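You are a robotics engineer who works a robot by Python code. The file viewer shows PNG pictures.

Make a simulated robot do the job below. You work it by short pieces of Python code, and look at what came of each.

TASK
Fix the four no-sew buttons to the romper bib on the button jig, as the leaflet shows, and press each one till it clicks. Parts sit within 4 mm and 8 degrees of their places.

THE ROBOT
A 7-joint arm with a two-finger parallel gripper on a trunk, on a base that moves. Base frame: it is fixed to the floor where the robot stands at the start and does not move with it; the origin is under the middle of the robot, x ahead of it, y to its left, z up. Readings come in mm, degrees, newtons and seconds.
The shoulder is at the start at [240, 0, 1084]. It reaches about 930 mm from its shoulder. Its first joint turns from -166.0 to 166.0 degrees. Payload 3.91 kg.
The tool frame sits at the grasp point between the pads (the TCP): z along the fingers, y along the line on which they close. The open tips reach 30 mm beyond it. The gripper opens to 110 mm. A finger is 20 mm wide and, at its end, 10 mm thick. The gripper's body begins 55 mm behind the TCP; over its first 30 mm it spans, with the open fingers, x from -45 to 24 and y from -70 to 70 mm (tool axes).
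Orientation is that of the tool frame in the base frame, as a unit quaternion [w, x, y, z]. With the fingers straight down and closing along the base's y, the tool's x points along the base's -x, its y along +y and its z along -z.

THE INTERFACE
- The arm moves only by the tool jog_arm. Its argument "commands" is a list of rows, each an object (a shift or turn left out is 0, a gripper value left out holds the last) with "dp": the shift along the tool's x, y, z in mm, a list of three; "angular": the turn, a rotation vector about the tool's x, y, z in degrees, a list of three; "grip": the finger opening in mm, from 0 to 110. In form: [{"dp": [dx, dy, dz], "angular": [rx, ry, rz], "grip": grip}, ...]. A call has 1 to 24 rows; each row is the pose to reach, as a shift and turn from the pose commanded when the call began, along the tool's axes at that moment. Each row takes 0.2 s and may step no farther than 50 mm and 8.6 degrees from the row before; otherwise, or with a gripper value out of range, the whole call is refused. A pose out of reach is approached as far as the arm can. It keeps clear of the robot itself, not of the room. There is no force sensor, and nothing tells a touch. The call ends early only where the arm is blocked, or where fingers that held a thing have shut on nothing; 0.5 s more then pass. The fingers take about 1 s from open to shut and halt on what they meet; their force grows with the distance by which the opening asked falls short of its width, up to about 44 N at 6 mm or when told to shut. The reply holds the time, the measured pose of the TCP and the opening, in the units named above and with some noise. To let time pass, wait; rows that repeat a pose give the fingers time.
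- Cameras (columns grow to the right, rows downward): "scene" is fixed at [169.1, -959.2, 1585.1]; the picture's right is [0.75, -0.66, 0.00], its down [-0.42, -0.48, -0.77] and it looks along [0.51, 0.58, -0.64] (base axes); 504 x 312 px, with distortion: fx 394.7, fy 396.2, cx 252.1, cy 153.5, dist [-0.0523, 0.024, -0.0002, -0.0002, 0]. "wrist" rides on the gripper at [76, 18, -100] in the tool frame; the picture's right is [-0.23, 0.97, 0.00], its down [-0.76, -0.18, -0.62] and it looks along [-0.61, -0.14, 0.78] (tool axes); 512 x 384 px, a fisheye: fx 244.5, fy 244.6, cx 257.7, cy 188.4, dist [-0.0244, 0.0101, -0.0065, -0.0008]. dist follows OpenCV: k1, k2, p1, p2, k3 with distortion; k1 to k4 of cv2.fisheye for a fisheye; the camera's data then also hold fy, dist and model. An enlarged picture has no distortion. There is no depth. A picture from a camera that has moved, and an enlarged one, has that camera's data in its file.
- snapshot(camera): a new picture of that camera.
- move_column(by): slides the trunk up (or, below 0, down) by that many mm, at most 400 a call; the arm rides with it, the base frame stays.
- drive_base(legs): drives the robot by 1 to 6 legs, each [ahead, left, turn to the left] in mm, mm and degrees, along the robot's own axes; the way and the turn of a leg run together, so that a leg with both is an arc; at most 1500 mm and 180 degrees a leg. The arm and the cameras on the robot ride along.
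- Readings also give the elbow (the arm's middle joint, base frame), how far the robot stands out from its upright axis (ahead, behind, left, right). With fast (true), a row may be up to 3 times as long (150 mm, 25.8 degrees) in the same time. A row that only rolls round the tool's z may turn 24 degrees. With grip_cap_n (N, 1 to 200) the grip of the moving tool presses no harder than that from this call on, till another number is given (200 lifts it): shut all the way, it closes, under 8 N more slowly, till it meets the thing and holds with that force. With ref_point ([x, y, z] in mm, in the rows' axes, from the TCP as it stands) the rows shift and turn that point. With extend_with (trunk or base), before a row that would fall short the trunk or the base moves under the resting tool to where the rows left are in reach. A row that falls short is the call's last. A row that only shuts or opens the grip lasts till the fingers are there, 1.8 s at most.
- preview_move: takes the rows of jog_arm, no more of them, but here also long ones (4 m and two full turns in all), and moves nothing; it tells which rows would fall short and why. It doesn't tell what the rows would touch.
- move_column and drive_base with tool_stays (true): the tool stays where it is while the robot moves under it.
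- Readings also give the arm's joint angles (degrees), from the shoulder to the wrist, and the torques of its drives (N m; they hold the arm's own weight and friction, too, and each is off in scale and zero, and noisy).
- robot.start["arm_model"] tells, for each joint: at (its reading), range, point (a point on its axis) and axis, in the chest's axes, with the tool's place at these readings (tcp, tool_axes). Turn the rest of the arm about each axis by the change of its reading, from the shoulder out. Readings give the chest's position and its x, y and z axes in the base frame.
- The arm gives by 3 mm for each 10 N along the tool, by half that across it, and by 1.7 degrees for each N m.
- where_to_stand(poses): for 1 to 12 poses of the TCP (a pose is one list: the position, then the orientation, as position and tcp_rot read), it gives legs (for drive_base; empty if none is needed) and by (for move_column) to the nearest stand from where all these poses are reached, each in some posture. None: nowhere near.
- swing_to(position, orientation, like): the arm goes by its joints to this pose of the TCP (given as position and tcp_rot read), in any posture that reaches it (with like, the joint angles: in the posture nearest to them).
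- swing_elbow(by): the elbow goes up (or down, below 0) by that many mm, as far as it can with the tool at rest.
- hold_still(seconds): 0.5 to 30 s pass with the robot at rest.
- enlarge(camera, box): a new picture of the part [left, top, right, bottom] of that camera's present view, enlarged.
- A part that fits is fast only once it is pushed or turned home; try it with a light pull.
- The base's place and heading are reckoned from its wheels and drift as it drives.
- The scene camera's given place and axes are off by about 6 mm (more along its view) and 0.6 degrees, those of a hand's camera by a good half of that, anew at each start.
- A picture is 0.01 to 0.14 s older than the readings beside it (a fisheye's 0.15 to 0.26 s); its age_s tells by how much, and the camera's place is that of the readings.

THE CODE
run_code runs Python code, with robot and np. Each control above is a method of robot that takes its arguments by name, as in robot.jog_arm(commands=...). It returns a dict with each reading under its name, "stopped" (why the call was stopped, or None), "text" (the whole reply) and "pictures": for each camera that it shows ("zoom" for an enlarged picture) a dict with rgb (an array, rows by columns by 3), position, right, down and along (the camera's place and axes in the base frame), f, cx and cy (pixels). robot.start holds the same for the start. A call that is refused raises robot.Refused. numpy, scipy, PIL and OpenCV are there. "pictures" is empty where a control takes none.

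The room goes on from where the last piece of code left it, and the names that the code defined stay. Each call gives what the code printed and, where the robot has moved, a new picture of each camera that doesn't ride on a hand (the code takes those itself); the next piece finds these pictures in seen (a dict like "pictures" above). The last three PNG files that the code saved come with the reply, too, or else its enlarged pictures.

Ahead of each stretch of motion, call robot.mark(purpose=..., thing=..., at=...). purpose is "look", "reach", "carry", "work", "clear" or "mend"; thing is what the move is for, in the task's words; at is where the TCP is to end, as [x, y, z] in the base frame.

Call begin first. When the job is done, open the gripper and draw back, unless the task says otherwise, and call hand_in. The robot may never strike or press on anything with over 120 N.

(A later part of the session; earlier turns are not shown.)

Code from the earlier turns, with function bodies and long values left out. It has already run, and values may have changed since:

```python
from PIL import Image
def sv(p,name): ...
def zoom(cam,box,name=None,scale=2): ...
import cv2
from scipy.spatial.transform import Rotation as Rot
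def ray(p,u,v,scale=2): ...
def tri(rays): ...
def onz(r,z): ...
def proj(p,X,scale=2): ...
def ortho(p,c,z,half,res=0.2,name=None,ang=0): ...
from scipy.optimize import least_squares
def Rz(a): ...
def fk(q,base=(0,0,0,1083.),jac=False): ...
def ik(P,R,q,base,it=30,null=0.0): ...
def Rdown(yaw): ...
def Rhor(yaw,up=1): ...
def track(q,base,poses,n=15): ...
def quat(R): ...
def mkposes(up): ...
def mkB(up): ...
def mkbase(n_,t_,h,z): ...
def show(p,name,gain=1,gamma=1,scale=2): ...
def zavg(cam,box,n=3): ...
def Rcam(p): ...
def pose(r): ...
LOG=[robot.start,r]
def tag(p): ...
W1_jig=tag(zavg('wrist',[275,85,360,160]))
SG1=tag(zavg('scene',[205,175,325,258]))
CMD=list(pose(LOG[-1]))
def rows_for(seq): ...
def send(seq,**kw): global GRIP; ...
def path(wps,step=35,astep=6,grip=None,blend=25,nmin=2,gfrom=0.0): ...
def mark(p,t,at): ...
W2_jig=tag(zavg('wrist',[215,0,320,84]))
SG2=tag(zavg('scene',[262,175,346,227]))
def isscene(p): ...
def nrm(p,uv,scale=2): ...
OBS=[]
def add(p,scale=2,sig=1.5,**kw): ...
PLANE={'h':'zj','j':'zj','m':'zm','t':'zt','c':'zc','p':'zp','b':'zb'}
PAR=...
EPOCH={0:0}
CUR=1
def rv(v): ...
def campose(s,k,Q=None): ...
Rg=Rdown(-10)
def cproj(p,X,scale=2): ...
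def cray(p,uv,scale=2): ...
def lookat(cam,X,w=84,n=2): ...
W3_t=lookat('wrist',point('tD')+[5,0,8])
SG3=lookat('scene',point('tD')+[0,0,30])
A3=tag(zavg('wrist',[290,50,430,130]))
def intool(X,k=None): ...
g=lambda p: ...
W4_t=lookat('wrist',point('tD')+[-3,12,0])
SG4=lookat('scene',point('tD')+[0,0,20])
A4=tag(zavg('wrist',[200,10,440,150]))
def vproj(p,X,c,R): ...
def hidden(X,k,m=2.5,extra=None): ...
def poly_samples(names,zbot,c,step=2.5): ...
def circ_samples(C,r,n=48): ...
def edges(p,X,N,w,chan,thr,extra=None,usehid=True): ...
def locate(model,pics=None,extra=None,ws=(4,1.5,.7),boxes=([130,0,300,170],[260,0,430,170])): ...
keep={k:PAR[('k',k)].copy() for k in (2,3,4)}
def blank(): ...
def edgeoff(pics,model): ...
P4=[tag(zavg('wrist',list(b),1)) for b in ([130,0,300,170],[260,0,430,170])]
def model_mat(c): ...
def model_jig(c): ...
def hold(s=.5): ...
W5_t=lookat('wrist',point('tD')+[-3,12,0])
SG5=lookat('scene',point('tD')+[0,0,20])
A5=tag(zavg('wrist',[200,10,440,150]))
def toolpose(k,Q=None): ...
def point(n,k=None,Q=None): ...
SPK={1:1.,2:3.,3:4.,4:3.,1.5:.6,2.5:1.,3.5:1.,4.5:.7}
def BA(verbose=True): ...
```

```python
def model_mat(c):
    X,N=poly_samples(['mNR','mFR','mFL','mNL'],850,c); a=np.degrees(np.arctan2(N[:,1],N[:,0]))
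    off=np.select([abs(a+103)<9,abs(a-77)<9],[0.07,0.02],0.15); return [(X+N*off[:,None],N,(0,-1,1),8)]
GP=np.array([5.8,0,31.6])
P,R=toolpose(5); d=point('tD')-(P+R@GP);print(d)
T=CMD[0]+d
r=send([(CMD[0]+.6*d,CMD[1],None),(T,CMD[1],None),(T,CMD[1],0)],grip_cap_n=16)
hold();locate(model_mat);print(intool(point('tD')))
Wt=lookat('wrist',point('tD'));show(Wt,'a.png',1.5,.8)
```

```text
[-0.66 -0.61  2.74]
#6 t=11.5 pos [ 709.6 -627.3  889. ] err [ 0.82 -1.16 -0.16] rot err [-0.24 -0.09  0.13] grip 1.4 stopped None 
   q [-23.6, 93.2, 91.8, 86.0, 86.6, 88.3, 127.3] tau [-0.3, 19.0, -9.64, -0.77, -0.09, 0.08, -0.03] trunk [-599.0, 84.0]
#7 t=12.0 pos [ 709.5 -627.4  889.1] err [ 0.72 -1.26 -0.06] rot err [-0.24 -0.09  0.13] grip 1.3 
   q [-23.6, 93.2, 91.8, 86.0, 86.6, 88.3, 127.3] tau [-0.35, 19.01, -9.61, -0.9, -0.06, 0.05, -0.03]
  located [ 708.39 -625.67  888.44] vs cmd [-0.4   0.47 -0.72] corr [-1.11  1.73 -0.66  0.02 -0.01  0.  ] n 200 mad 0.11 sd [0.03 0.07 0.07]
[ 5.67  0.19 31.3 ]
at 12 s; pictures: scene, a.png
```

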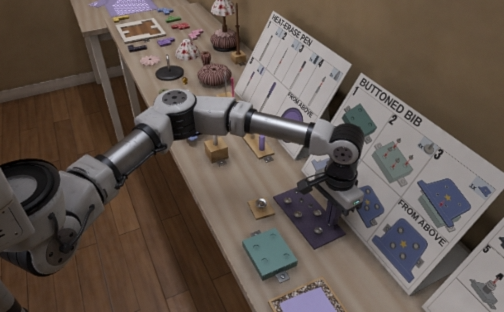

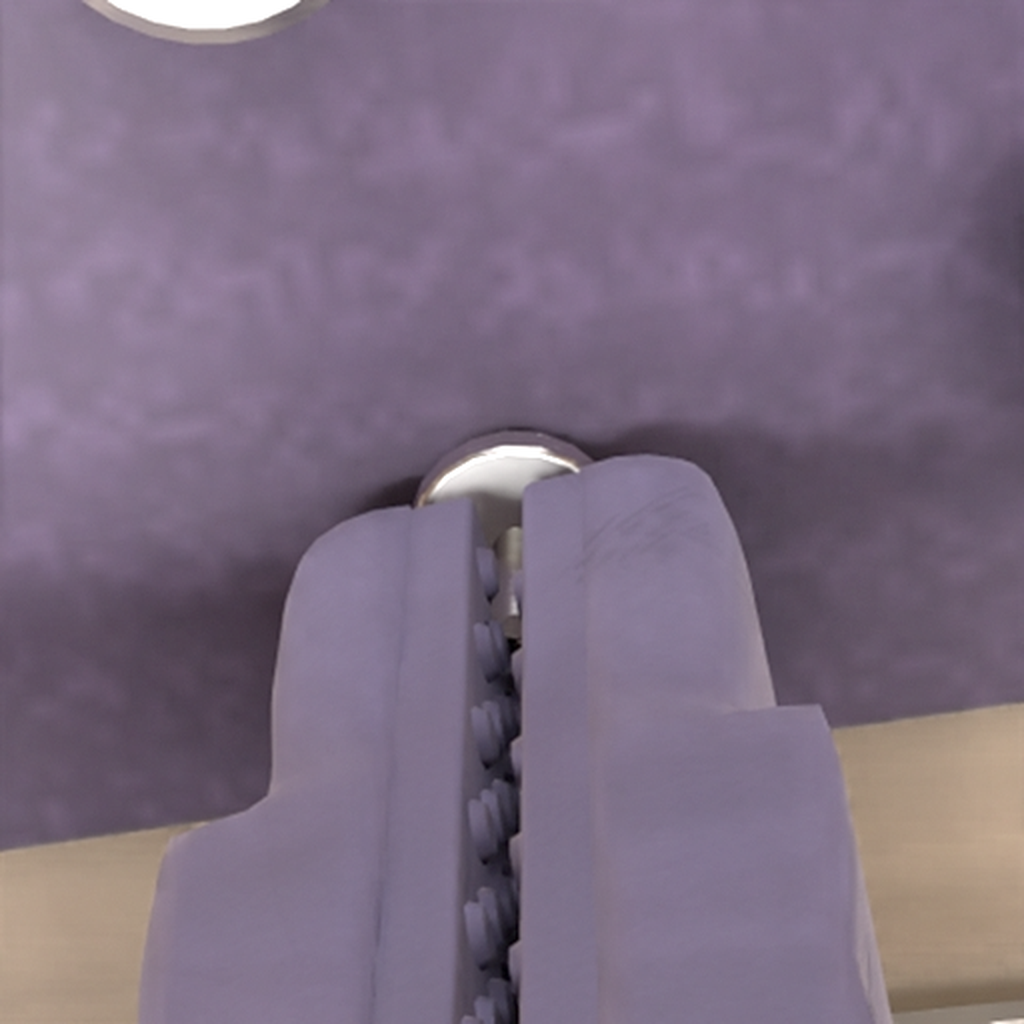

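```python
def off(k=None):
    k=len(LOG)-1 if k is None else k; return toolpose(k)[0]-LOG[k]['cmd'][0]
HP=np.array([5.7,0,31.3]); OFF=off(); Ra=toolpose(len(LOG)-1)[1]
def marks(p,name,circles=(),pts=(),gain=1.4,gamma=.8,crop=None):
    a=(np.clip(p['rgb']/255.*gain,0,1)**gamma*255).astype('u1'); a=cv2.resize(a,None,fx=2,fy=2,interpolation=cv2.INTER_CUBIC)
    for C,rad,col in circles:
        for X in circ_samples(C,rad,36)[0]: cv2.circle(a,tuple(int(round(v*8)) for v in cproj(p,X)),8,col,-1,cv2.LINE_AA,3)
    for X,col in pts: cv2.drawMarker(a,tuple(int(round(v)) for v in cproj(p,X)),col,cv2.MARKER_CROSS,10,1)
    if crop: a=a[crop[1]:crop[3],crop[0]:crop[2]]
    Image.fromarray(a).save(name)
T=point('hFR')-Ra@HP+[0,0,3.1+6]-OFF
mark('carry','first button tack',T-[0,0,9])
r=send(path([(CMD[0]+[0,0,42],Rg),(T+[0,0,22],Rg),(T,Rg)],step=28,blend=25))
hold();locate(model_jig)
P,R=toolpose(len(LOG)-1);print(P+R@HP-point('hFR'))
Wt=lookat('wrist',point('hFR'));marks(Wt,'a.png',[(point('hFR'),6.85,(255,0,0)),(P+R@(HP+[0,0,.5]),6,(0,255,0))])
Sg=lookat('scene',point('hFR')+[0,15,10]);show(Sg,'b.png',1.6,.8)
```

```text
#8 t=14.4 pos [ 560.6 -627.5  910.4] err [ 0.68  0.38 -0.03] rot err [-0.24 -0.09  0.13] grip 1.7 stopped None 
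   q [-32.3, 96.3, 88.9, 116.4, 83.8, 88.0, 105.5] tau [-0.66, 14.99, -9.55, -0.86, -0.02, 0.03, 0.0] trunk [-599.0, 84.0]
#9 t=14.9 pos [ 560.8 -627.4  910.6] err [0.88 0.48 0.17] rot err [-0.24 -0.09  0.13] grip 1.7 
   q [-32.3, 96.3, 88.9, 116.4, 83.8, 88.0, 105.5] tau [-0.31, 15.21, -9.3, -1.43, -0.07, 0.08, 0.0]
  located [ 560.01 -627.43  910.33] vs cmd [ 0.09  0.45 -0.09] corr [-0.79 -0.03 -0.27  0.    0.    0.08] n 138 mad 0.11 sd [0.04 0.05 0.08]
[ 0.48 -0.03  9.73]
at 15 s; pictures: scene, a.png, b.png
```

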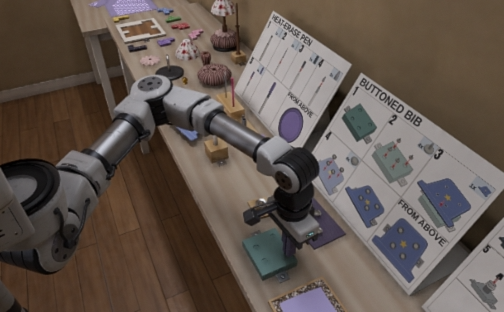

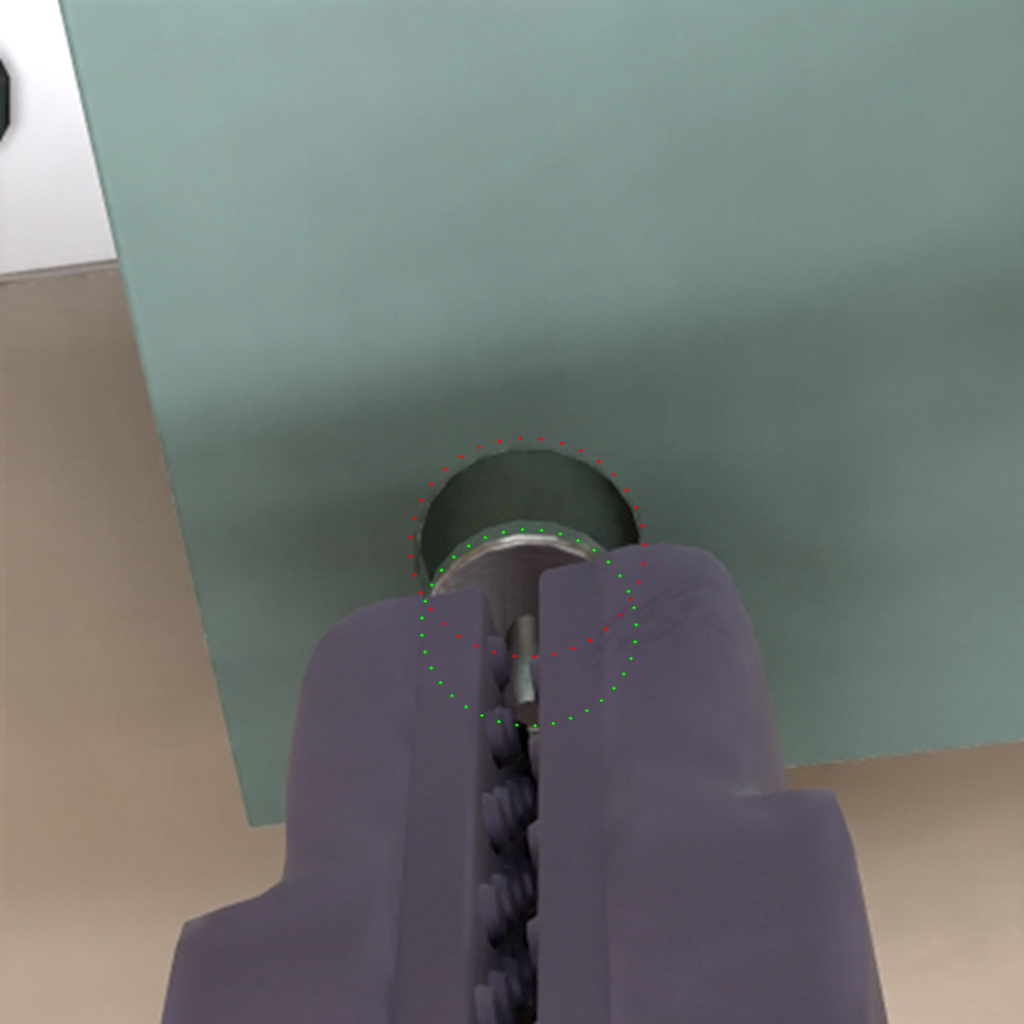

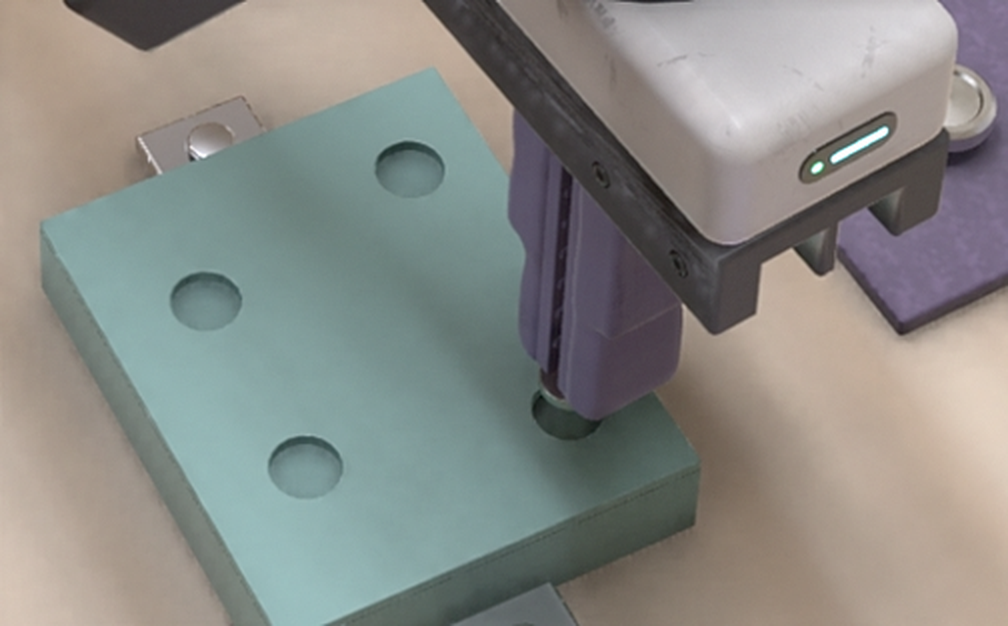

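```python
J9=tag(zavg('wrist',[215,20,385,190]));Wt9=Wt;SG9=Sg
marks(J9,'a.png',[(point(h),6.85,(255,0,0)) for h in ('hFL','hNL','hNR','hFR')],[(point(h),(255,0,0)) for h in ('jFL','jNL','jNR','jFR')])
H9=lookat('wrist',point('hFL'));marks(H9,'b.png',[(point('hFL'),7.5,(255,0,0))])
```

```text
at 15 s; pictures: a.png, b.png
```

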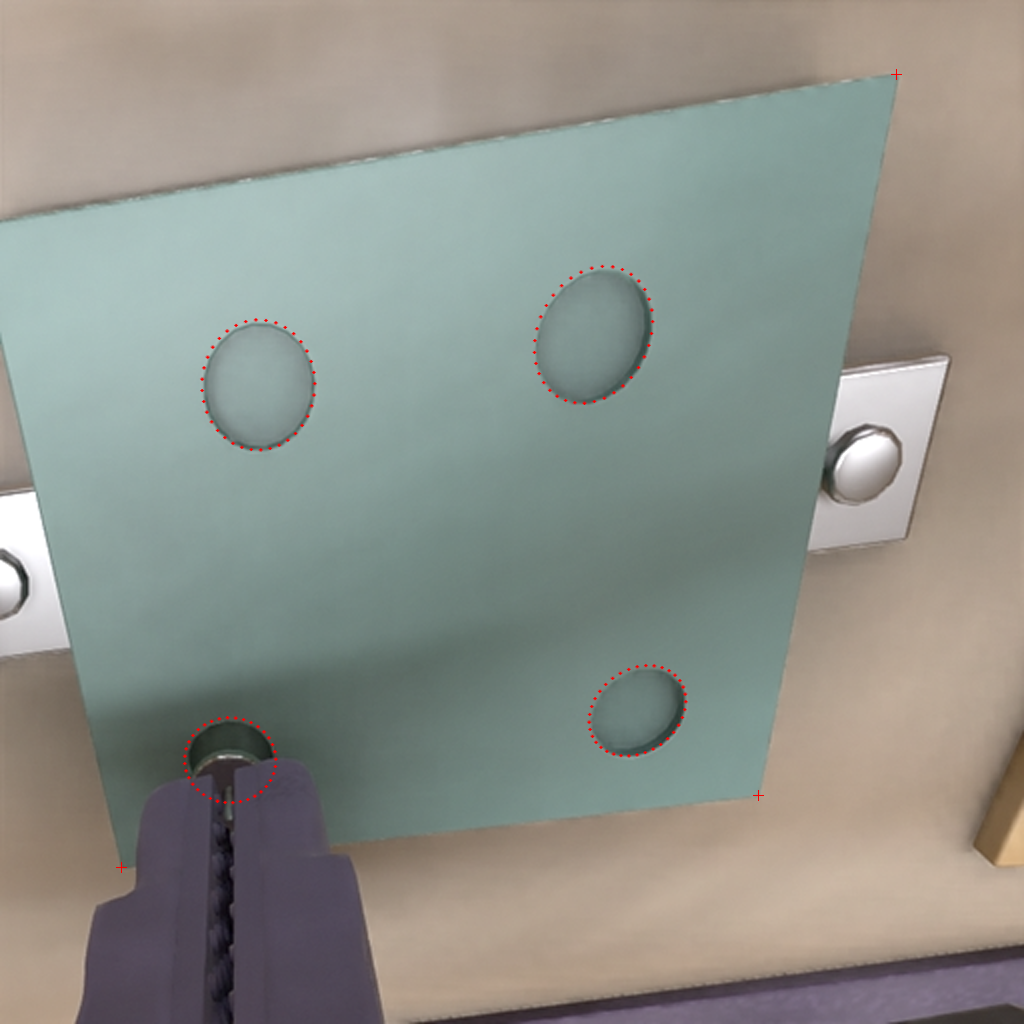

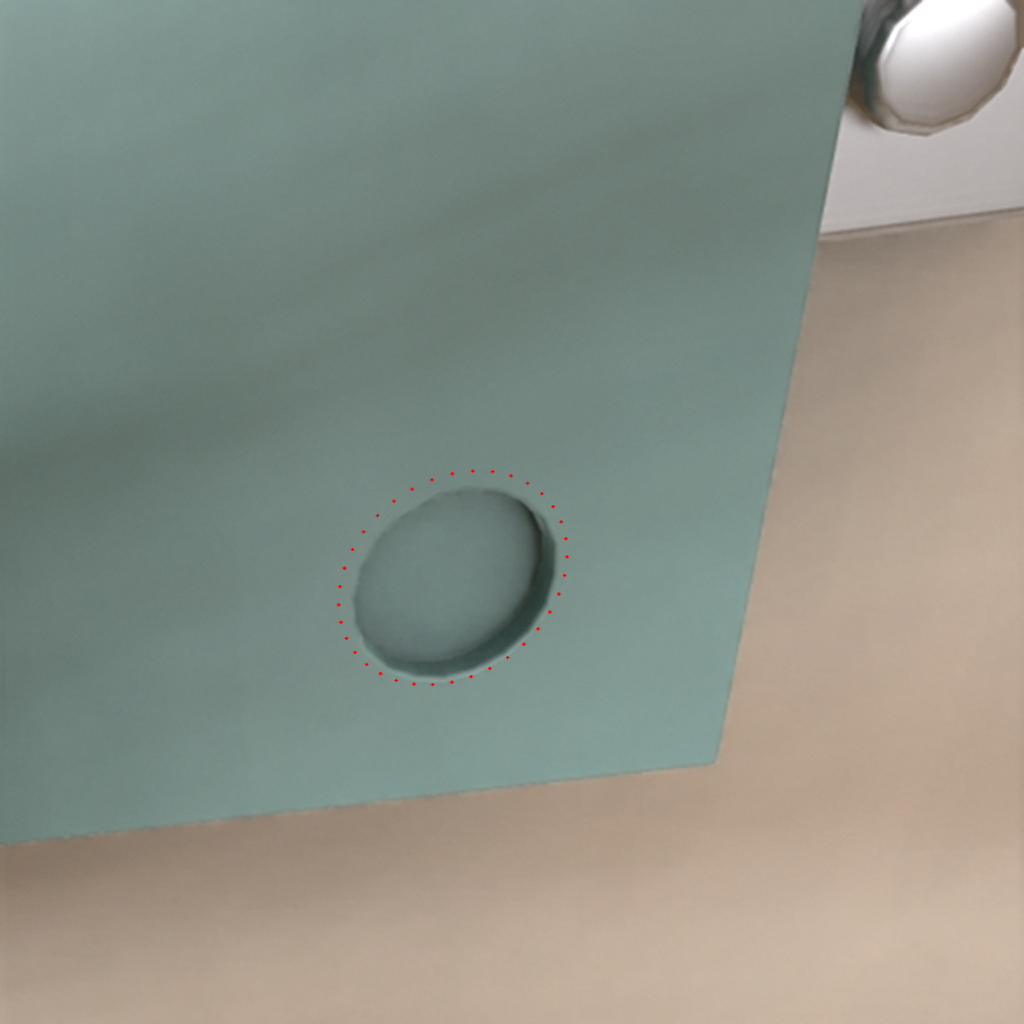

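```python
def fitcirc(p,C,rad,chan,thr,ws=(1.,.5),freer=True,sel=None,extra=None,usehid=True):
    C=np.array(C,float)
    for w in ws:
        X,N=circ_samples(C,rad,90)
        if sel is not None: m=sel(N);X,N=X[m],N[m]
        i,uv=edges(p,X,N,w,chan,thr,extra,usehid); Y=np.array([onz(cray(p,u,1),C[2])[:2] for u in uv]); r0=rad
        s=least_squares(lambda x:np.r_[(np.linalg.norm(Y-x[:2],axis=1)-x[2])/.08,(x[2]-r0)*(.3 if freer else 300)],np.r_[C[:2],rad],loss='soft_l1'); C[:2]=s.x[:2];rad=s.x[2]
    return C,rad,len(i),np.median(abs(s.fun))*.08
for p,h in ((J9,'hNL'),(J9,'hNR'),(H9,'hFL'),(SG9,'hFL'),(SG9,'hNL'),(SG9,'hNR')):
    C,rad,n,e=fitcirc(p,point(h),6.7,(0,-1,0),8);print(h,C-point(h),rad,n,e); add(p,sig=1,**{h:cproj(p,C)})
OBS[:]=[o for o in OBS if not(o['n'][0]=='h' and o['k'] in(1,2))]
for p in (W1_jig,W2_jig):
    for h in ('hFL','hNL','hNR','hFR'):
        C,rad,n,e=fitcirc(p,point(h),6.7,(0,-1,0),8); add(p,sig=1,**{h:cproj(p,C)})
add(J9,jNL=(896,74),jFL=(758,796));add(H9,jFL=(717,764));add(Wt9,jFR=(248,827),fLn=(486,587),fRn=(539,574))
add(SG9,gS1=(600,174),gS2=(679,264),jNL=(40,222),jFR=(699,464),jFL=(435,67))
BA(False);print(PAR['he'],PAR['zj'],PAR['zm'],PAR[('k',9)],PAR[('k',5)])
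edgeoff([J9],model_jig);edgeoff([A5],model_mat)
P,R=toolpose(9);print(P+R@HP-point('hFR'))
print(np.linalg.norm(point('hFL')-point('hFR')),np.linalg.norm(point('hNL')-point('hNR')))
marks(Wt9,'a.png',[(point('hFR'),6.6,(255,0,0)),(P+R@(HP+[0,0,.5]),6,(0,255,0))],[(P+R@(HP-[0,0,8.7]),(255,255,0))],crop=(330,380,730,780))
```

```text
hNL [0.21 0.   0.  ] 6.711099789870471 90 0.02450152713775644
hNR [0.21 0.02 0.  ] 6.755350152101851 90 0.02372408871553411
hFL [0.34 0.06 0.  ] 6.63768236961937 90 0.040759342410115806
hFL [ 0.18 -0.1   0.  ] 6.630955749308981 89 0.02772388188877173
hNL [ 0.14 -0.03  0.  ] 6.598689911229177 90 0.025976795271199116
hNR [ 0.06 -0.08  0.  ] 6.634219728402092 90 0.025943308645065777
rms 0.61 worst [('fLn', 0, 9, [-3.6, -0.9]), ('jFR', 1, 9, [0.7, -3.1]), ('fRn', 1, 0, [-2.2, 0.4]), ('mFR', 1, None, [0.8, -1.9]), ('fRn', 0, 9, [1.7, -1.1])]
[-3.2  -1.1  -7.25 -0.19 -0.02 -0.  ] [869.51] [854.27] [-0.48 -0.07 -0.31  0.01  0.06  0.03] [ 0.2  -0.04  0.25 -0.02  0.03  0.03]
9 [(-106, 24, -0.15, 0.04), (-16, 22, -0.19, 0.03), (74, 31, -0.07, 0.08), (164, 37, 0.0, 0.03)]
5 [(-103, 7, 0.0, 0.05), (-14, 42, 0.0, 0.05), (77, 30, -0.04, 0.08), (167, 61, 0.0, 0.04)]
[ 0.33 -0.    9.48]
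59.82472311550729 39.88036282494619
at 15 s; pictures: a.png
```

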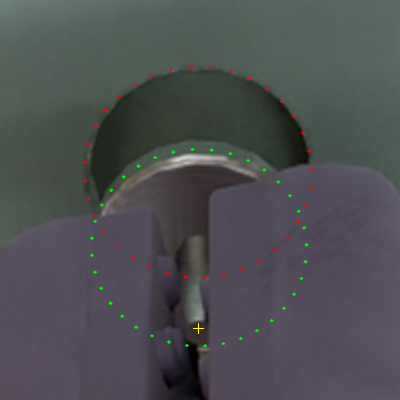

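```python
OBS[:]=[o for o in OBS if not(o['n'][0]=='f' and o['k']==9)]
def model_jig(c):
    X,N=poly_samples(['jNR','jFR','jFL','jNL'],850,c); a=np.degrees(np.arctan2(N[:,1],N[:,0]))
    off_=np.select([abs(a-164)<9,abs(a-74)<9],[0.16,0.09],0.); return [(X+N*off_[:,None],N,(-1,1,0),12)]
d=np.array([-0.45,0.05,-8.9])
r=send(path([(CMD[0]+d*[1,1,.4],Rg),(CMD[0]+d,Rg)],step=5))
hold();locate(model_jig)
P,R=toolpose(len(LOG)-1);print(P+R@HP-point('hFR'))
Wt=lookat('wrist',point('hFR'));marks(Wt,'a.png',[(point('hFR'),6.6,(255,0,0)),(P+R@(HP+[0,0,.5]),6,(0,255,0))],crop=(280,300,780,800),gain=1.8)
Sg=lookat('scene',point('hFR')+[0,15,10]);show(Sg,'b.png',1.6,.8)
```

```text
#10 t=15.9 pos [ 560.  -628.9  901.1] err [ 0.53 -1.07 -0.43] rot err [-0.24 -0.09  0.13] grip 1.7 stopped None 
   q [-32.2, 95.8, 89.9, 116.6, 84.8, 87.3, 105.3] tau [-1.0, 14.32, -9.05, -0.89, 0.02, -0.02, -0.05] trunk [-599.0, 84.0]
#11 t=16.4 pos [ 559.9 -628.4  901. ] err [ 0.43 -0.57 -0.53] rot err [-0.24 -0.09  0.13] grip 1.7 
   q [-32.3, 95.7, 89.9, 116.7, 84.8, 87.3, 105.3] tau [-0.31, 14.78, -9.32, -1.04, -0.1, 0.07, -0.03]
  located [ 559.68 -627.03  901.35] vs cmd [ 0.21  0.8  -0.18] corr [-0.22  1.37  0.35 -0.   -0.02  0.04] n 138 mad 0.11 sd [0.04 0.04 0.07]
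[-0.27  0.42  0.53]
at 16 s; pictures: scene, a.png, b.png
```

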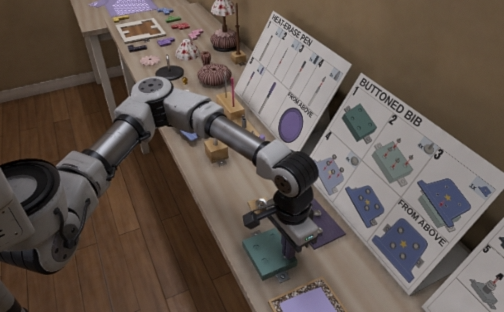

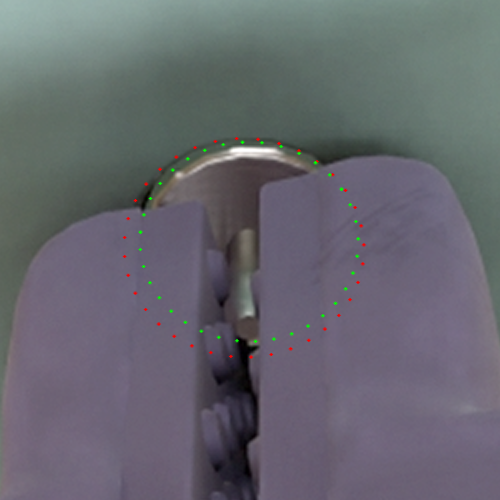

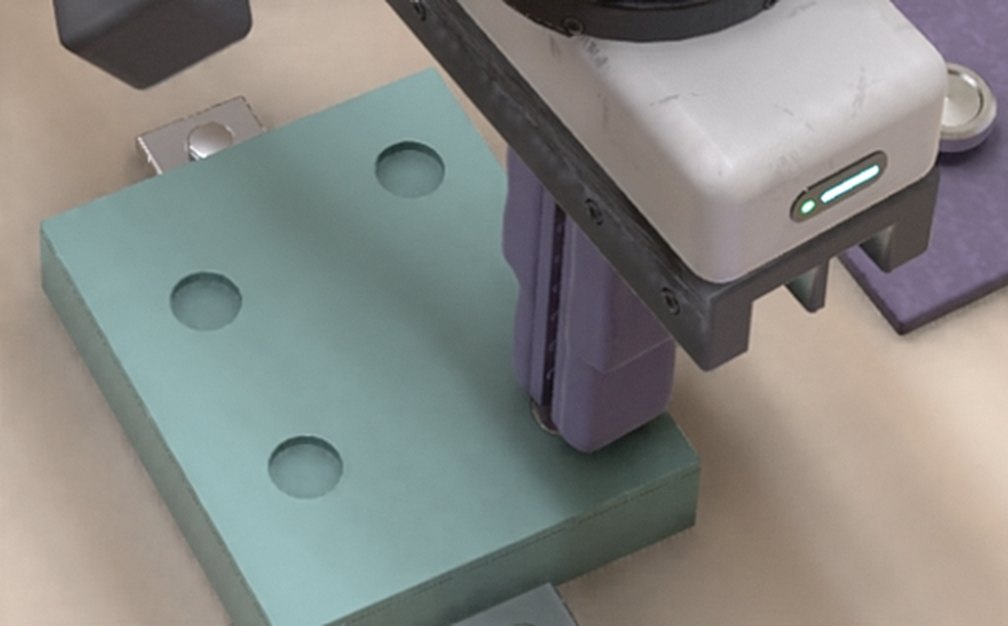

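```python
mark('clear','first button tack',CMD[0])
r=send([(CMD[0],Rg,16)])
def pinfit(pw,ps,a,b):
    X,e=tri([cray(pw,a),cray(ps,b)]);return X,e
locate(model_jig)
Wt=lookat('wrist',point('hFR'));marks(Wt,'a.png',[(point('hFR'),6.6,(255,0,0))],[(point('hFR')+[0,0,8.7],(255,255,0))],crop=(280,300,780,800),gain=1.6)
Sg=lookat('scene',point('hFR')+[0,15,10]);marks(Sg,'b.png',[],[(point('hFR')+[0,0,8.7],(255,255,0))],crop=(400,250,750,550))
for n in ('tA','tB','tC','cA','cB','cC','cD'): print(n,point(n))
```

```text
#12 t=17.2 pos [ 559.9 -628.4  901. ] err [ 0.43 -0.57 -0.53] rot err [-0.24 -0.09  0.13] grip 15.5 stopped None 
   q [-32.3, 95.7, 89.9, 116.7, 84.8, 87.3, 105.3] tau [-0.29, 14.83, -9.3, -1.14, -0.04, 0.08, -0.02] trunk [-599.0, 84.0]
  located [ 559.6  -627.11  901.38] vs cmd [ 0.13  0.72 -0.15] corr [-0.3   1.29  0.38 -0.   -0.02  0.03] n 128 mad 0.12 sd [0.04 0.05 0.07]
tA [ 721.75 -498.21  857.37]
tB [ 707.75 -527.53  857.37]
tC [ 712.33 -556.43  857.37]
cA [ 677.94 -508.92  863.32]
cB [ 663.85 -556.84  863.32]
cC [ 701.52 -585.6   863.32]
cD [ 662.63 -622.94  863.32]
at 17 s; pictures: scene, a.png, b.png
```

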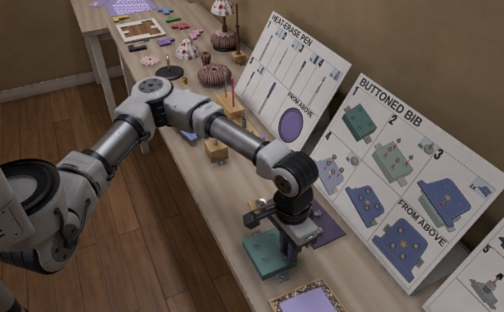

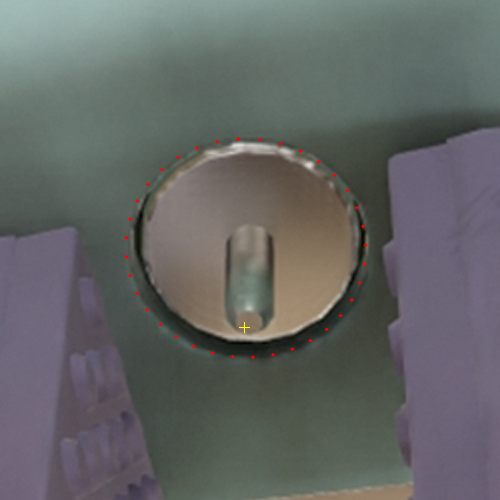

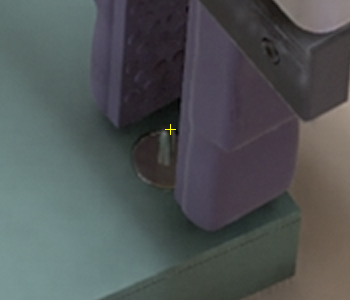

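```python
OFFM=np.array([0.0,0.55,-0.3]); OFFJ=np.array([0.2,0.6,-0.15]); GP=np.array([5.8,0,31.6])
def reach_tack(n,label):
    T=point(n)-Ra@GP-OFFM
    mark('reach',label,T)
    send(path([(CMD[0]+[0,0,36],Rg),(T+[0,0,46],Rg),(T,Rg)],step=26,blend=22))
    hold();locate(model_mat,boxes=([70,0,270,200],[240,0,440,200]));print('tack in tool',intool(point(n)))
    Wt=lookat('wrist',point(n),w=120);marks(Wt,'a.png',[(point(n),6,(255,0,0))],crop=(150,250,900,750))
reach_tack('tC','second button tack')
```

```text
#13 t=20.0 pos [ 718.7 -558.3  889.1] err [ 0.71 -0.45 -0.18] rot err [-0.24 -0.09  0.13] grip 15.5 stopped None 
   q [-31.7, 93.4, 91.8, 88.6, 86.4, 88.1, 132.9] tau [-0.68, 18.83, -9.72, -0.48, 0.01, 0.03, -0.05] trunk [-599.0, 84.0]
#14 t=20.5 pos [ 718.6 -558.2  889.4] err [ 0.61 -0.35  0.12] rot err [-0.24 -0.09  0.13] grip 15.5 
   q [-31.8, 93.4, 91.8, 88.6, 86.4, 88.1, 132.8] tau [-0.28, 18.91, -9.78, -0.86, -0.06, 0.08, -0.02]
  located [ 717.81 -557.74  889.28] vs cmd [-0.18  0.11 -0.01] corr [-0.79  0.46 -0.12 -0.   -0.01  0.04] n 90 mad 0.09 sd [0.12 0.07 0.08]
tack in tool [ 5.7   0.48 31.89]
at 20 s; pictures: scene, a.png
```

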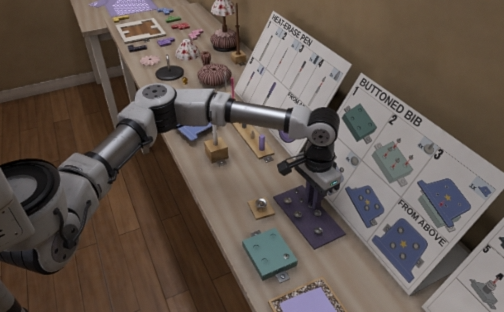

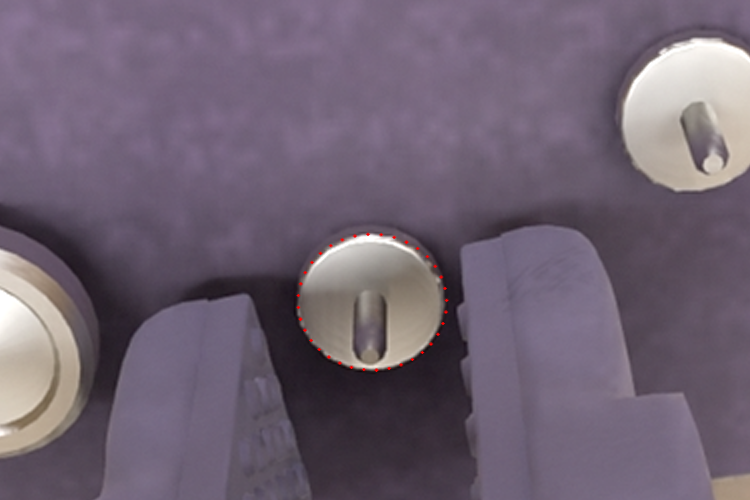

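```python
JB=([90,30,290,230],[240,30,440,230])
def look_seat(h,name='a.png'):
    locate(model_jig,boxes=JB,extra=[((-1,-6,30),(12,6,35))])
    P,R=toolpose(len(LOG)-1);e=P+R@HP-point(h);print('tack - seat',e)
    Wt=lookat('wrist',point(h));marks(Wt,name,[(point(h),6.6,(255,0,0)),(P+R@(HP+[0,0,.5]),6,(0,255,0))],[(P+R@(HP-[0,0,8.7]),(255,255,0))],crop=(280,330,780,780),gain=1.8)
    return e
def carry_tack(n,h,label):
    global HP
    HP=intool(point(n));HP[1]=0
    send([(CMD[0],Rg,0)])
    T=point(h)-Ra@HP+[0,0,6.5]-OFFJ
    mark('carry',label,T-[0,0,6])
    send(path([(CMD[0]+[0,0,44],Rg),(T+[0,0,26],Rg),(T,Rg)],step=26,blend=22))
    hold();return look_seat(h)
e=carry_tack('tC','hNR','second button tack')
```

```text
#15 t=21.6 pos [ 718.6 -558.2  889.5] err [ 0.61 -0.35  0.22] rot err [-0.24 -0.09  0.13] grip 1.2 stopped None 
   q [-31.8, 93.4, 91.8, 88.6, 86.4, 88.1, 132.8] tau [-0.4, 18.73, -9.6, -0.95, -0.06, 0.04, -0.02] trunk [-599.0, 84.0]
#16 t=24.6 pos [ 516.6 -606.7  907.3] err [ 0.19 -1.16 -0.76] rot err [-0.01 -0.11  0.02] grip 1.8 stopped None 
   q [-37.0, 96.5, 88.3, 125.8, 83.8, 87.5, 101.0] tau [0.02, 13.54, -8.61, -1.5, -0.04, 0.05, 0.01] trunk [-599.0, 84.0]
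#17 t=25.1 pos [ 516.7 -606.7  907.4] err [ 0.29 -1.16 -0.66] rot err [-0.01 -0.11  0.02] grip 1.8 
   q [-37.0, 96.5, 88.3, 125.8, 83.8, 87.5, 101.0] tau [-0.32, 14.02, -8.85, -1.22, -0.07, 0.07, -0.03]
  located [ 516.95 -605.68  908.38] vs cmd [ 0.55 -0.14  0.32] corr [ 0.25  1.02  0.98 -0.   -0.01  0.03] n 41 mad 0.09 sd [2.95 0.83 0.13]
tack - seat [ 0.36 -0.61  6.97]
at 25 s; pictures: scene, a.png
```

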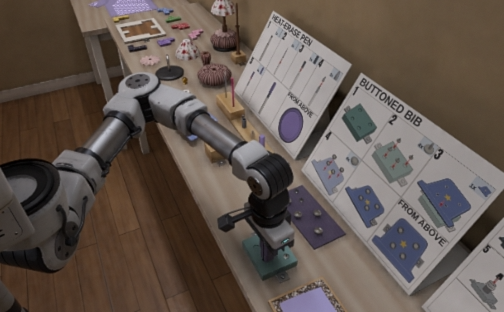

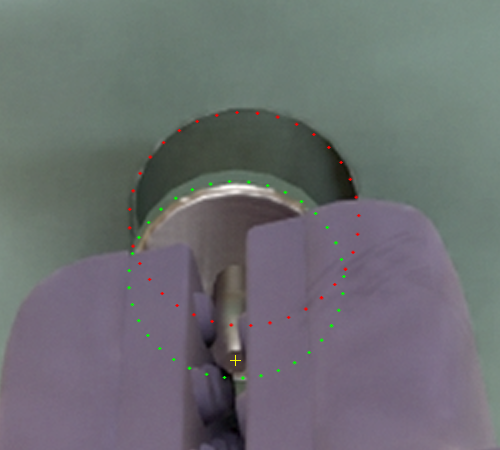

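```python
EMPTY=['hNR','hNL','hFL']
def model_jig(c):
    X,N=poly_samples(['jNR','jFR','jFL','jNL'],850,c); a=np.degrees(np.arctan2(N[:,1],N[:,0]))
    off_=np.select([abs(a-164)<9,abs(a-74)<9],[0.16,0.09],0.)
    out=[(X+N*off_[:,None],N,(-1,1,0),12)]
    return out+[circ_samples(point(h),6.66,40)+((0,-1,0),8) for h in EMPTY]
e=look_seat('hNR')
```

```text
located [ 517.03 -605.85  908.28] vs cmd [ 0.63 -0.31  0.22] corr [ 0.33  0.85  0.88  0.   -0.46 -0.06] n 137 mad 0.11 sd [0.11 0.05 0.13]
tack - seat [ 0.69 -0.77  6.83]
at 25 s; pictures: a.png
```

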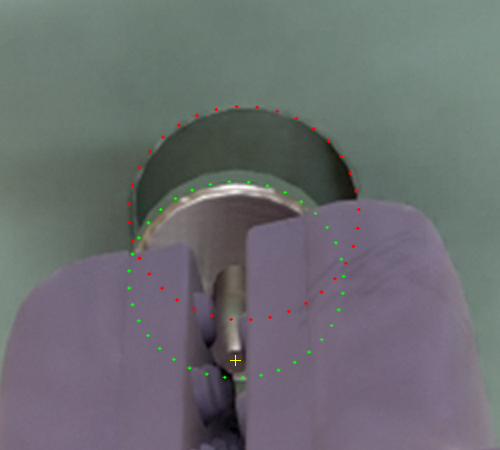

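```python
HP[1]=-0.2
def lower(d,h):
    d=np.array(d,float)
    send([(CMD[0]+d*[.7,.7,.1],Rg,None),(CMD[0]+d*[1,1,.35],Rg,None),(CMD[0]+d*[1,1,.75],Rg,None),(CMD[0]+d,Rg,None)])
    hold();return look_seat(h)
EMPTY=['hNL','hFL']
e=lower([-.55,.75,-6.4],'hNR')
```

```text
#18 t=26.4 pos [ 516.6 -605.4  901.6] err [ 0.74 -0.61 -0.06] rot err [-0.01 -0.11  0.02] grip 1.8 stopped None 
   q [-37.2, 96.1, 89.2, 126.1, 84.7, 87.1, 100.9] tau [-0.21, 13.66, -8.72, -1.01, -0.14, 0.07, -0.03] trunk [-599.0, 84.0]
#19 t=26.9 pos [ 516.6 -605.5  901.6] err [ 0.74 -0.71 -0.06] rot err [-0.01 -0.11  0.02] grip 1.8 
   q [-37.2, 96.1, 89.2, 126.2, 84.7, 87.1, 100.9] tau [-0.29, 13.56, -8.67, -1.08, -0.04, 0.03, -0.03]
  located [ 516.57 -604.72  901.73] vs cmd [0.71 0.08 0.07] corr [-0.03  0.78  0.13  0.   -0.01  0.  ] n 103 mad 0.16 sd [0.11 0.05 0.11]
tack - seat [-0.05  0.16  0.32]
at 27 s; pictures: scene, a.png
```

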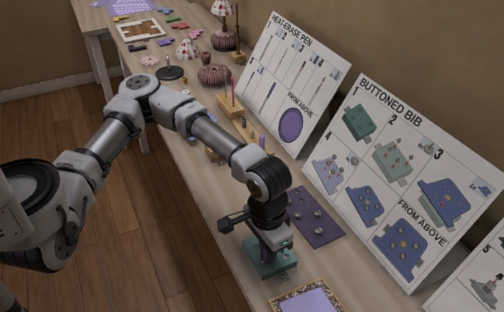

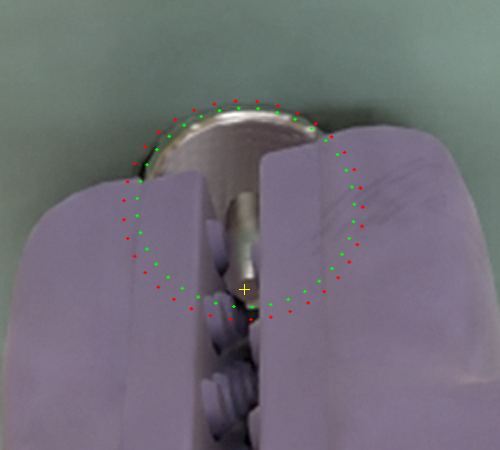

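```python
def release(h,label):
    mark('clear',label,CMD[0]+[0,0,30])
    send([(CMD[0],Rg,15)])
    PAR[('k',len(LOG)-1)]=PAR[('k',len(LOG)-2)].copy()
    Wt=lookat('wrist',point(h));marks(Wt,'b.png',[(point(h),6.6,(255,0,0))],[(point(h)+[0,0,8.7],(255,255,0))],crop=(280,330,780,730),gain=1.6)
release('hNR','second button tack')
OFFM=np.array([-.1,0.2,0.])
reach_tack('tB','third button tack')
```

```text
#20 t=27.7 pos [ 516.6 -605.5  901.6] err [ 0.74 -0.71 -0.06] rot err [-0.01 -0.11  0.02] grip 15.7 stopped None 
   q [-37.2, 96.1, 89.2, 126.2, 84.7, 87.1, 100.9] tau [-0.24, 13.6, -8.83, -1.19, -0.07, 0.05, -0.02] trunk [-599.0, 84.0]
#21 t=30.6 pos [ 714.  -528.8  888.9] err [ 0.49 -0.19 -0.08] rot err [-0.01 -0.11  0.02] grip 15.7 stopped None 
   q [-35.8, 93.3, 91.7, 91.1, 86.8, 88.2, 134.6] tau [-0.63, 18.3, -9.8, -0.59, 0.03, -0.02, -0.06] trunk [-599.0, 84.0]
#22 t=31.1 pos [ 713.9 -528.8  889.2] err [ 0.39 -0.19  0.22] rot err [-0.01 -0.11  0.02] grip 15.7 
   q [-35.9, 93.3, 91.6, 91.2, 86.8, 88.2, 134.6] tau [-0.25, 18.74, -9.76, -0.74, -0.09, 0.07, 0.0]
  located [ 713.77 -528.41  888.87] vs cmd [ 0.26  0.19 -0.11] corr [-0.13  0.39 -0.33 -0.   -0.01 -0.  ] n 66 mad 0.12 sd [0.24 0.08 0.12]
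tack in tool [ 6.15 -0.18 31.49]
at 31 s; pictures: scene, b.png, a.png
```

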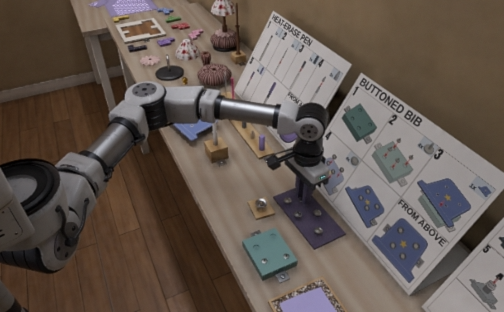

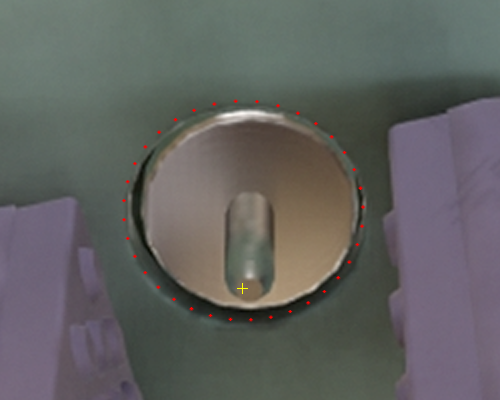

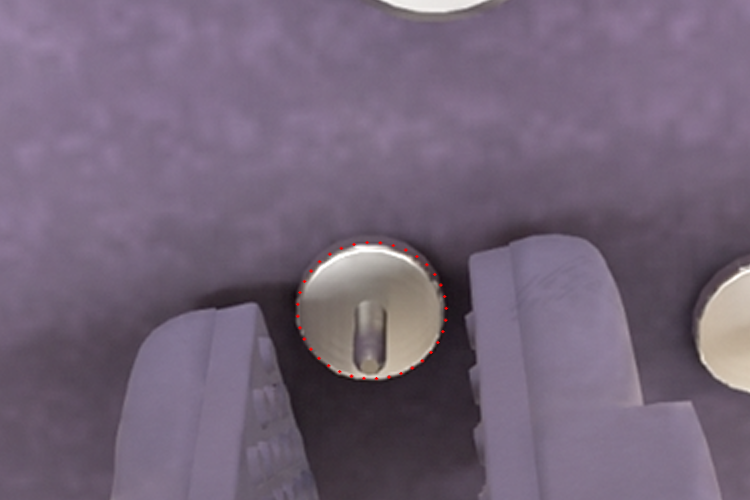

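```python
OFFJ=np.array([0.6,-0.05,0.15]);Ra=toolpose(len(LOG)-1)[1]
e=carry_tack('tB','hNL','third button tack')
```

```text
#23 t=32.5 pos [ 713.9 -528.8  889.3] err [ 0.39 -0.19  0.32] rot err [-0.01 -0.11  0.02] grip 1.2 stopped None 
   q [-35.9, 93.3, 91.6, 91.2, 86.8, 88.2, 134.6] tau [-0.36, 18.09, -9.76, -0.73, -0.08, 0.01, -0.03] trunk [-599.0, 84.0]
#24 t=35.2 pos [ 527.5 -567.1  908. ] err [ 0.31 -0.4   0.64] rot err [-0.01 -0.11  0.02] grip 1.6 stopped None 
   q [-43.6, 95.9, 87.9, 126.9, 84.1, 88.1, 106.5] tau [0.42, 13.14, -8.53, -0.86, 0.01, -0.02, -0.06] trunk [-599.0, 84.0]
#25 t=35.7 pos [ 527.4 -567.5  908.2] err [ 0.21 -0.8   0.84] rot err [-0.01 -0.11  0.02] grip 1.6 
   q [-43.5, 95.9, 87.9, 126.9, 84.1, 88.1, 106.4] tau [-0.28, 13.93, -8.77, -1.28, -0.06, 0.07, -0.01]
  located [ 527.2  -566.51  908.48] vs cmd [0.01 0.19 1.12] corr [-0.2   0.99  0.28 -0.   -0.39  0.  ] n 78 mad 0.09 sd [0.14 0.06 0.11]
tack - seat [-0.38  0.23  7.44]
at 36 s; pictures: scene, a.png
```

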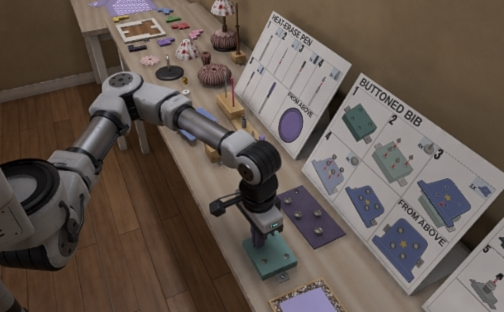

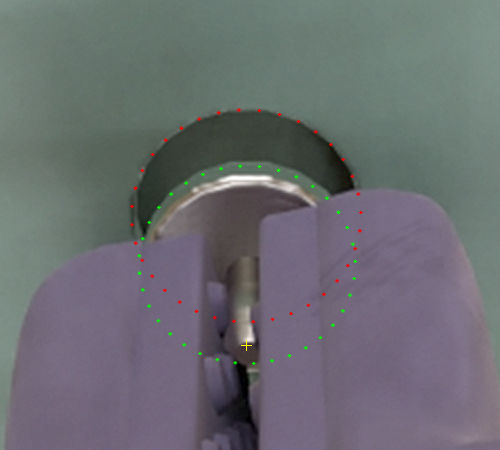

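```python
HP+=[-.25,-.15,0];EMPTY=['hFL']
e=lower([.15,-.25,-6.95],'hNL')
```

```text
#26 t=37.0 pos [ 526.6 -567.3  900.8] err [-0.74 -0.35  0.39] rot err [-0.01 -0.11  0.02] grip 1.6 stopped None 
   q [-43.5, 95.4, 88.9, 127.0, 85.1, 87.6, 106.3] tau [-0.06, 13.19, -8.44, -1.26, -0.19, 0.1, 0.01] trunk [-599.0, 84.0]
#27 t=37.5 pos [ 526.6 -567.3  900.8] err [-0.74 -0.35  0.39] rot err [-0.01 -0.11  0.02] grip 1.6 
   q [-43.5, 95.4, 88.9, 127.0, 85.1, 87.6, 106.3] tau [-0.27, 13.4, -8.4, -1.1, -0.08, 0.05, -0.02]
  located [ 526.88 -566.16  901.12] vs cmd [-0.46  0.79  0.7 ] corr [ 0.28  1.14  0.32 -0.   -0.01 -0.03] n 57 mad 0.16 sd [2.96 0.83 0.11]
tack - seat [-0.69  0.4   0.1 ]
at 37 s; pictures: scene, a.png
```

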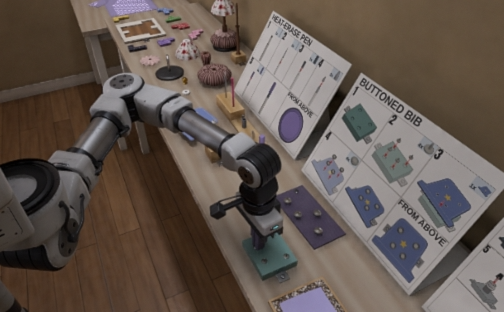

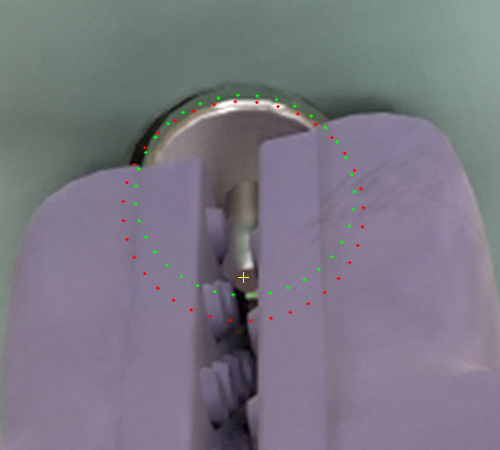

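```python
release('hNL','third button tack')
Ra=Rg;OFFM=np.array([.1,0.2,0.])
reach_tack('tA','fourth button tack')
```

```text
#28 t=38.0 pos [ 526.6 -567.3  900.8] err [-0.74 -0.35  0.39] rot err [-0.01 -0.11  0.02] grip 14.9 stopped None 
   q [-43.5, 95.4, 88.9, 127.0, 85.1, 87.6, 106.3] tau [-0.15, 13.52, -8.68, -0.91, -0.03, 0.06, -0.02] trunk [-599.0, 84.0]
#29 t=41.1 pos [ 727.9 -501.3  889.1] err [ 0.54 -1.88  0.13] rot err [-0.01 -0.11  0.02] grip 14.9 stopped None 
   q [-37.7, 93.0, 91.5, 88.8, 87.0, 88.6, 138.8] tau [-0.37, 18.13, -9.42, -1.2, 0.03, -0.03, 0.03] trunk [-599.0, 84.0]
#30 t=41.6 pos [ 728.2 -501.1  889. ] err [ 0.84 -1.68  0.03] rot err [-0.01 -0.11  0.02] grip 14.9 
   q [-37.7, 93.0, 91.5, 88.8, 87.0, 88.5, 138.9] tau [-0.37, 18.7, -9.8, -0.72, -0.07, 0.08, -0.04]
  located [ 727.44 -500.16  888.97] vs cmd [ 0.08 -0.74 -0.  ] corr [-0.76  0.94 -0.03 -0.   -0.   -0.02] n 79 mad 0.11 sd [0.18 0.1  0.15]
tack in tool [ 6.01  0.93 31.58]
at 42 s; pictures: scene, b.png, a.png
```

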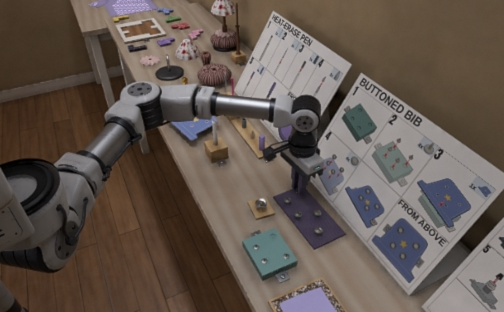

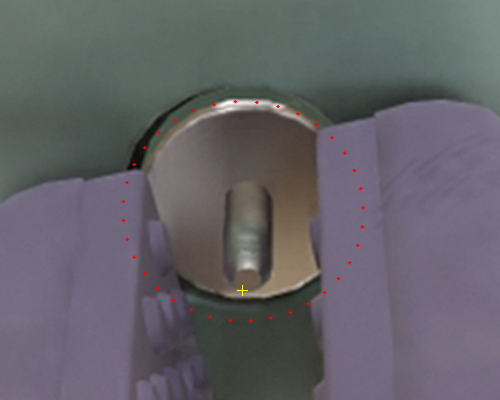

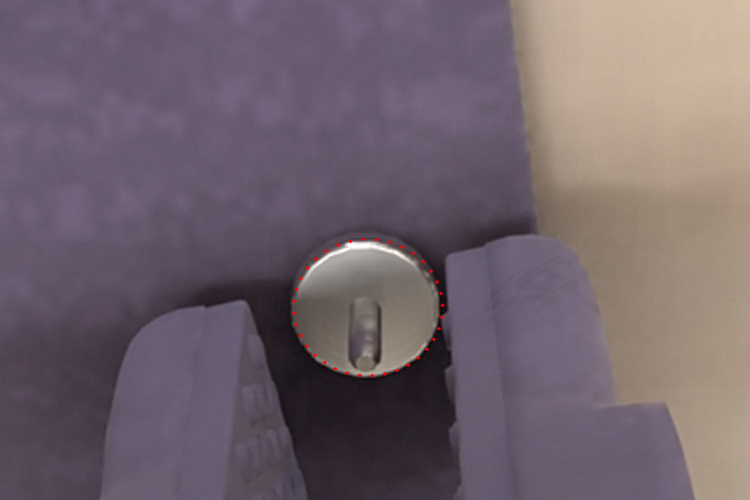

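```python
HP=intool(point('tA'));dy=HP[1];HP[1]=-.15;HP[0]-=.15
send([(CMD[0]+Rg@[0,dy*.8,0],Rg,None),(CMD[0]+Rg@[0,dy*.8,0],Rg,0)])
OFFJ=np.array([0.2,0.4,0.3])
T=point('hFL')-Rg@HP+[0,0,6.5]-OFFJ
mark('carry','fourth button tack',T-[0,0,6])
send(path([(CMD[0]+[0,0,46],Rg),(T+[0,0,28],Rg),(T,Rg)],step=26,blend=22))
hold();e=look_seat('hFL')
```

```text
#31 t=42.9 pos [ 726.5 -499.1  889.2] err [-0.99 -0.41  0.23] rot err [-0.01 -0.11  0.02] grip 1.3 stopped None 
   q [-37.9, 93.0, 91.5, 88.8, 87.0, 88.5, 139.0] tau [-0.37, 18.62, -9.62, -0.82, -0.06, 0.07, -0.02] trunk [-599.0, 84.0]
#32 t=45.5 pos [ 576.5 -570.1  908.2] err [0.35 0.19 0.91] rot err [-0.01 -0.11  0.02] grip 1.3 stopped None 
   q [-40.8, 94.9, 88.6, 118.0, 85.1, 88.9, 112.6] tau [0.28, 14.43, -9.28, -1.34, -0.12, -0.01, -0.06] trunk [-599.0, 84.0]
#33 t=46.0 pos [ 576.6 -570.5  908.3] err [ 0.45 -0.21  1.01] rot err [-0.01 -0.11  0.02] grip 1.3 
   q [-40.8, 94.9, 88.6, 118.0, 85.1, 88.9, 112.6] tau [-0.39, 14.87, -9.29, -1.18, -0.07, 0.06, -0.02]
  located [ 576.1  -570.09  907.46] vs cmd [-0.05  0.2   0.17] corr [-0.5   0.41 -0.84 -0.   -0.03 -0.03] n 156 mad 0.12 sd [0.05 0.05 0.09]
tack - seat [-0.17 -0.21  6.36]
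at 46 s; pictures: scene, a.png
```

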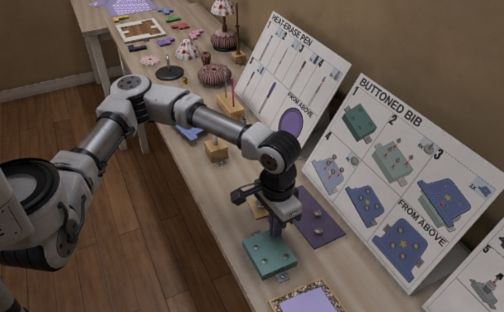

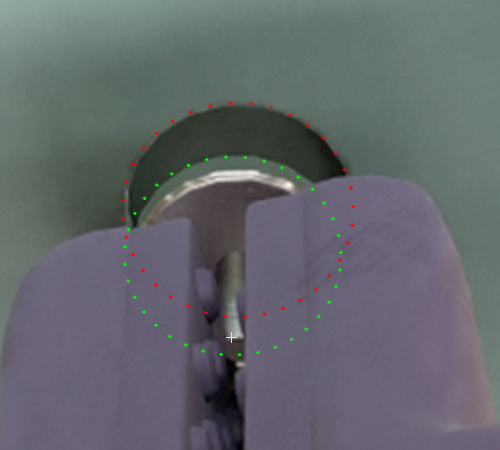

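```python
HP+=[-.47,0,0];EMPTY=[]
e=lower([-.3,-.05,-5.95],'hFL')
```

```text
#34 t=47.1 pos [ 576.1 -570.3  901.9] err [0.25 0.04 0.56] rot err [-0.01 -0.11  0.02] grip 1.3 stopped None 
   q [-40.7, 94.5, 89.3, 118.0, 85.7, 88.5, 112.6] tau [-0.23, 14.32, -9.23, -0.83, 0.0, 0.0, -0.04] trunk [-599.0, 84.0]
#35 t=47.6 pos [ 576.2 -570.3  902.1] err [0.35 0.04 0.76] rot err [-0.01 -0.11  0.02] grip 1.3 
   q [-40.7, 94.5, 89.3, 118.0, 85.7, 88.5, 112.6] tau [-0.33, 14.94, -9.21, -0.99, -0.07, 0.06, -0.01]
  located [ 576.29 -570.03  901.67] vs cmd [0.44 0.31 0.33] corr [ 0.09  0.27 -0.43 -0.   -0.03 -0.05] n 156 mad 0.15 sd [0.05 0.04 0.09]
tack - seat [ 0.48 -0.23  0.57]
at 48 s; pictures: scene, a.png
```

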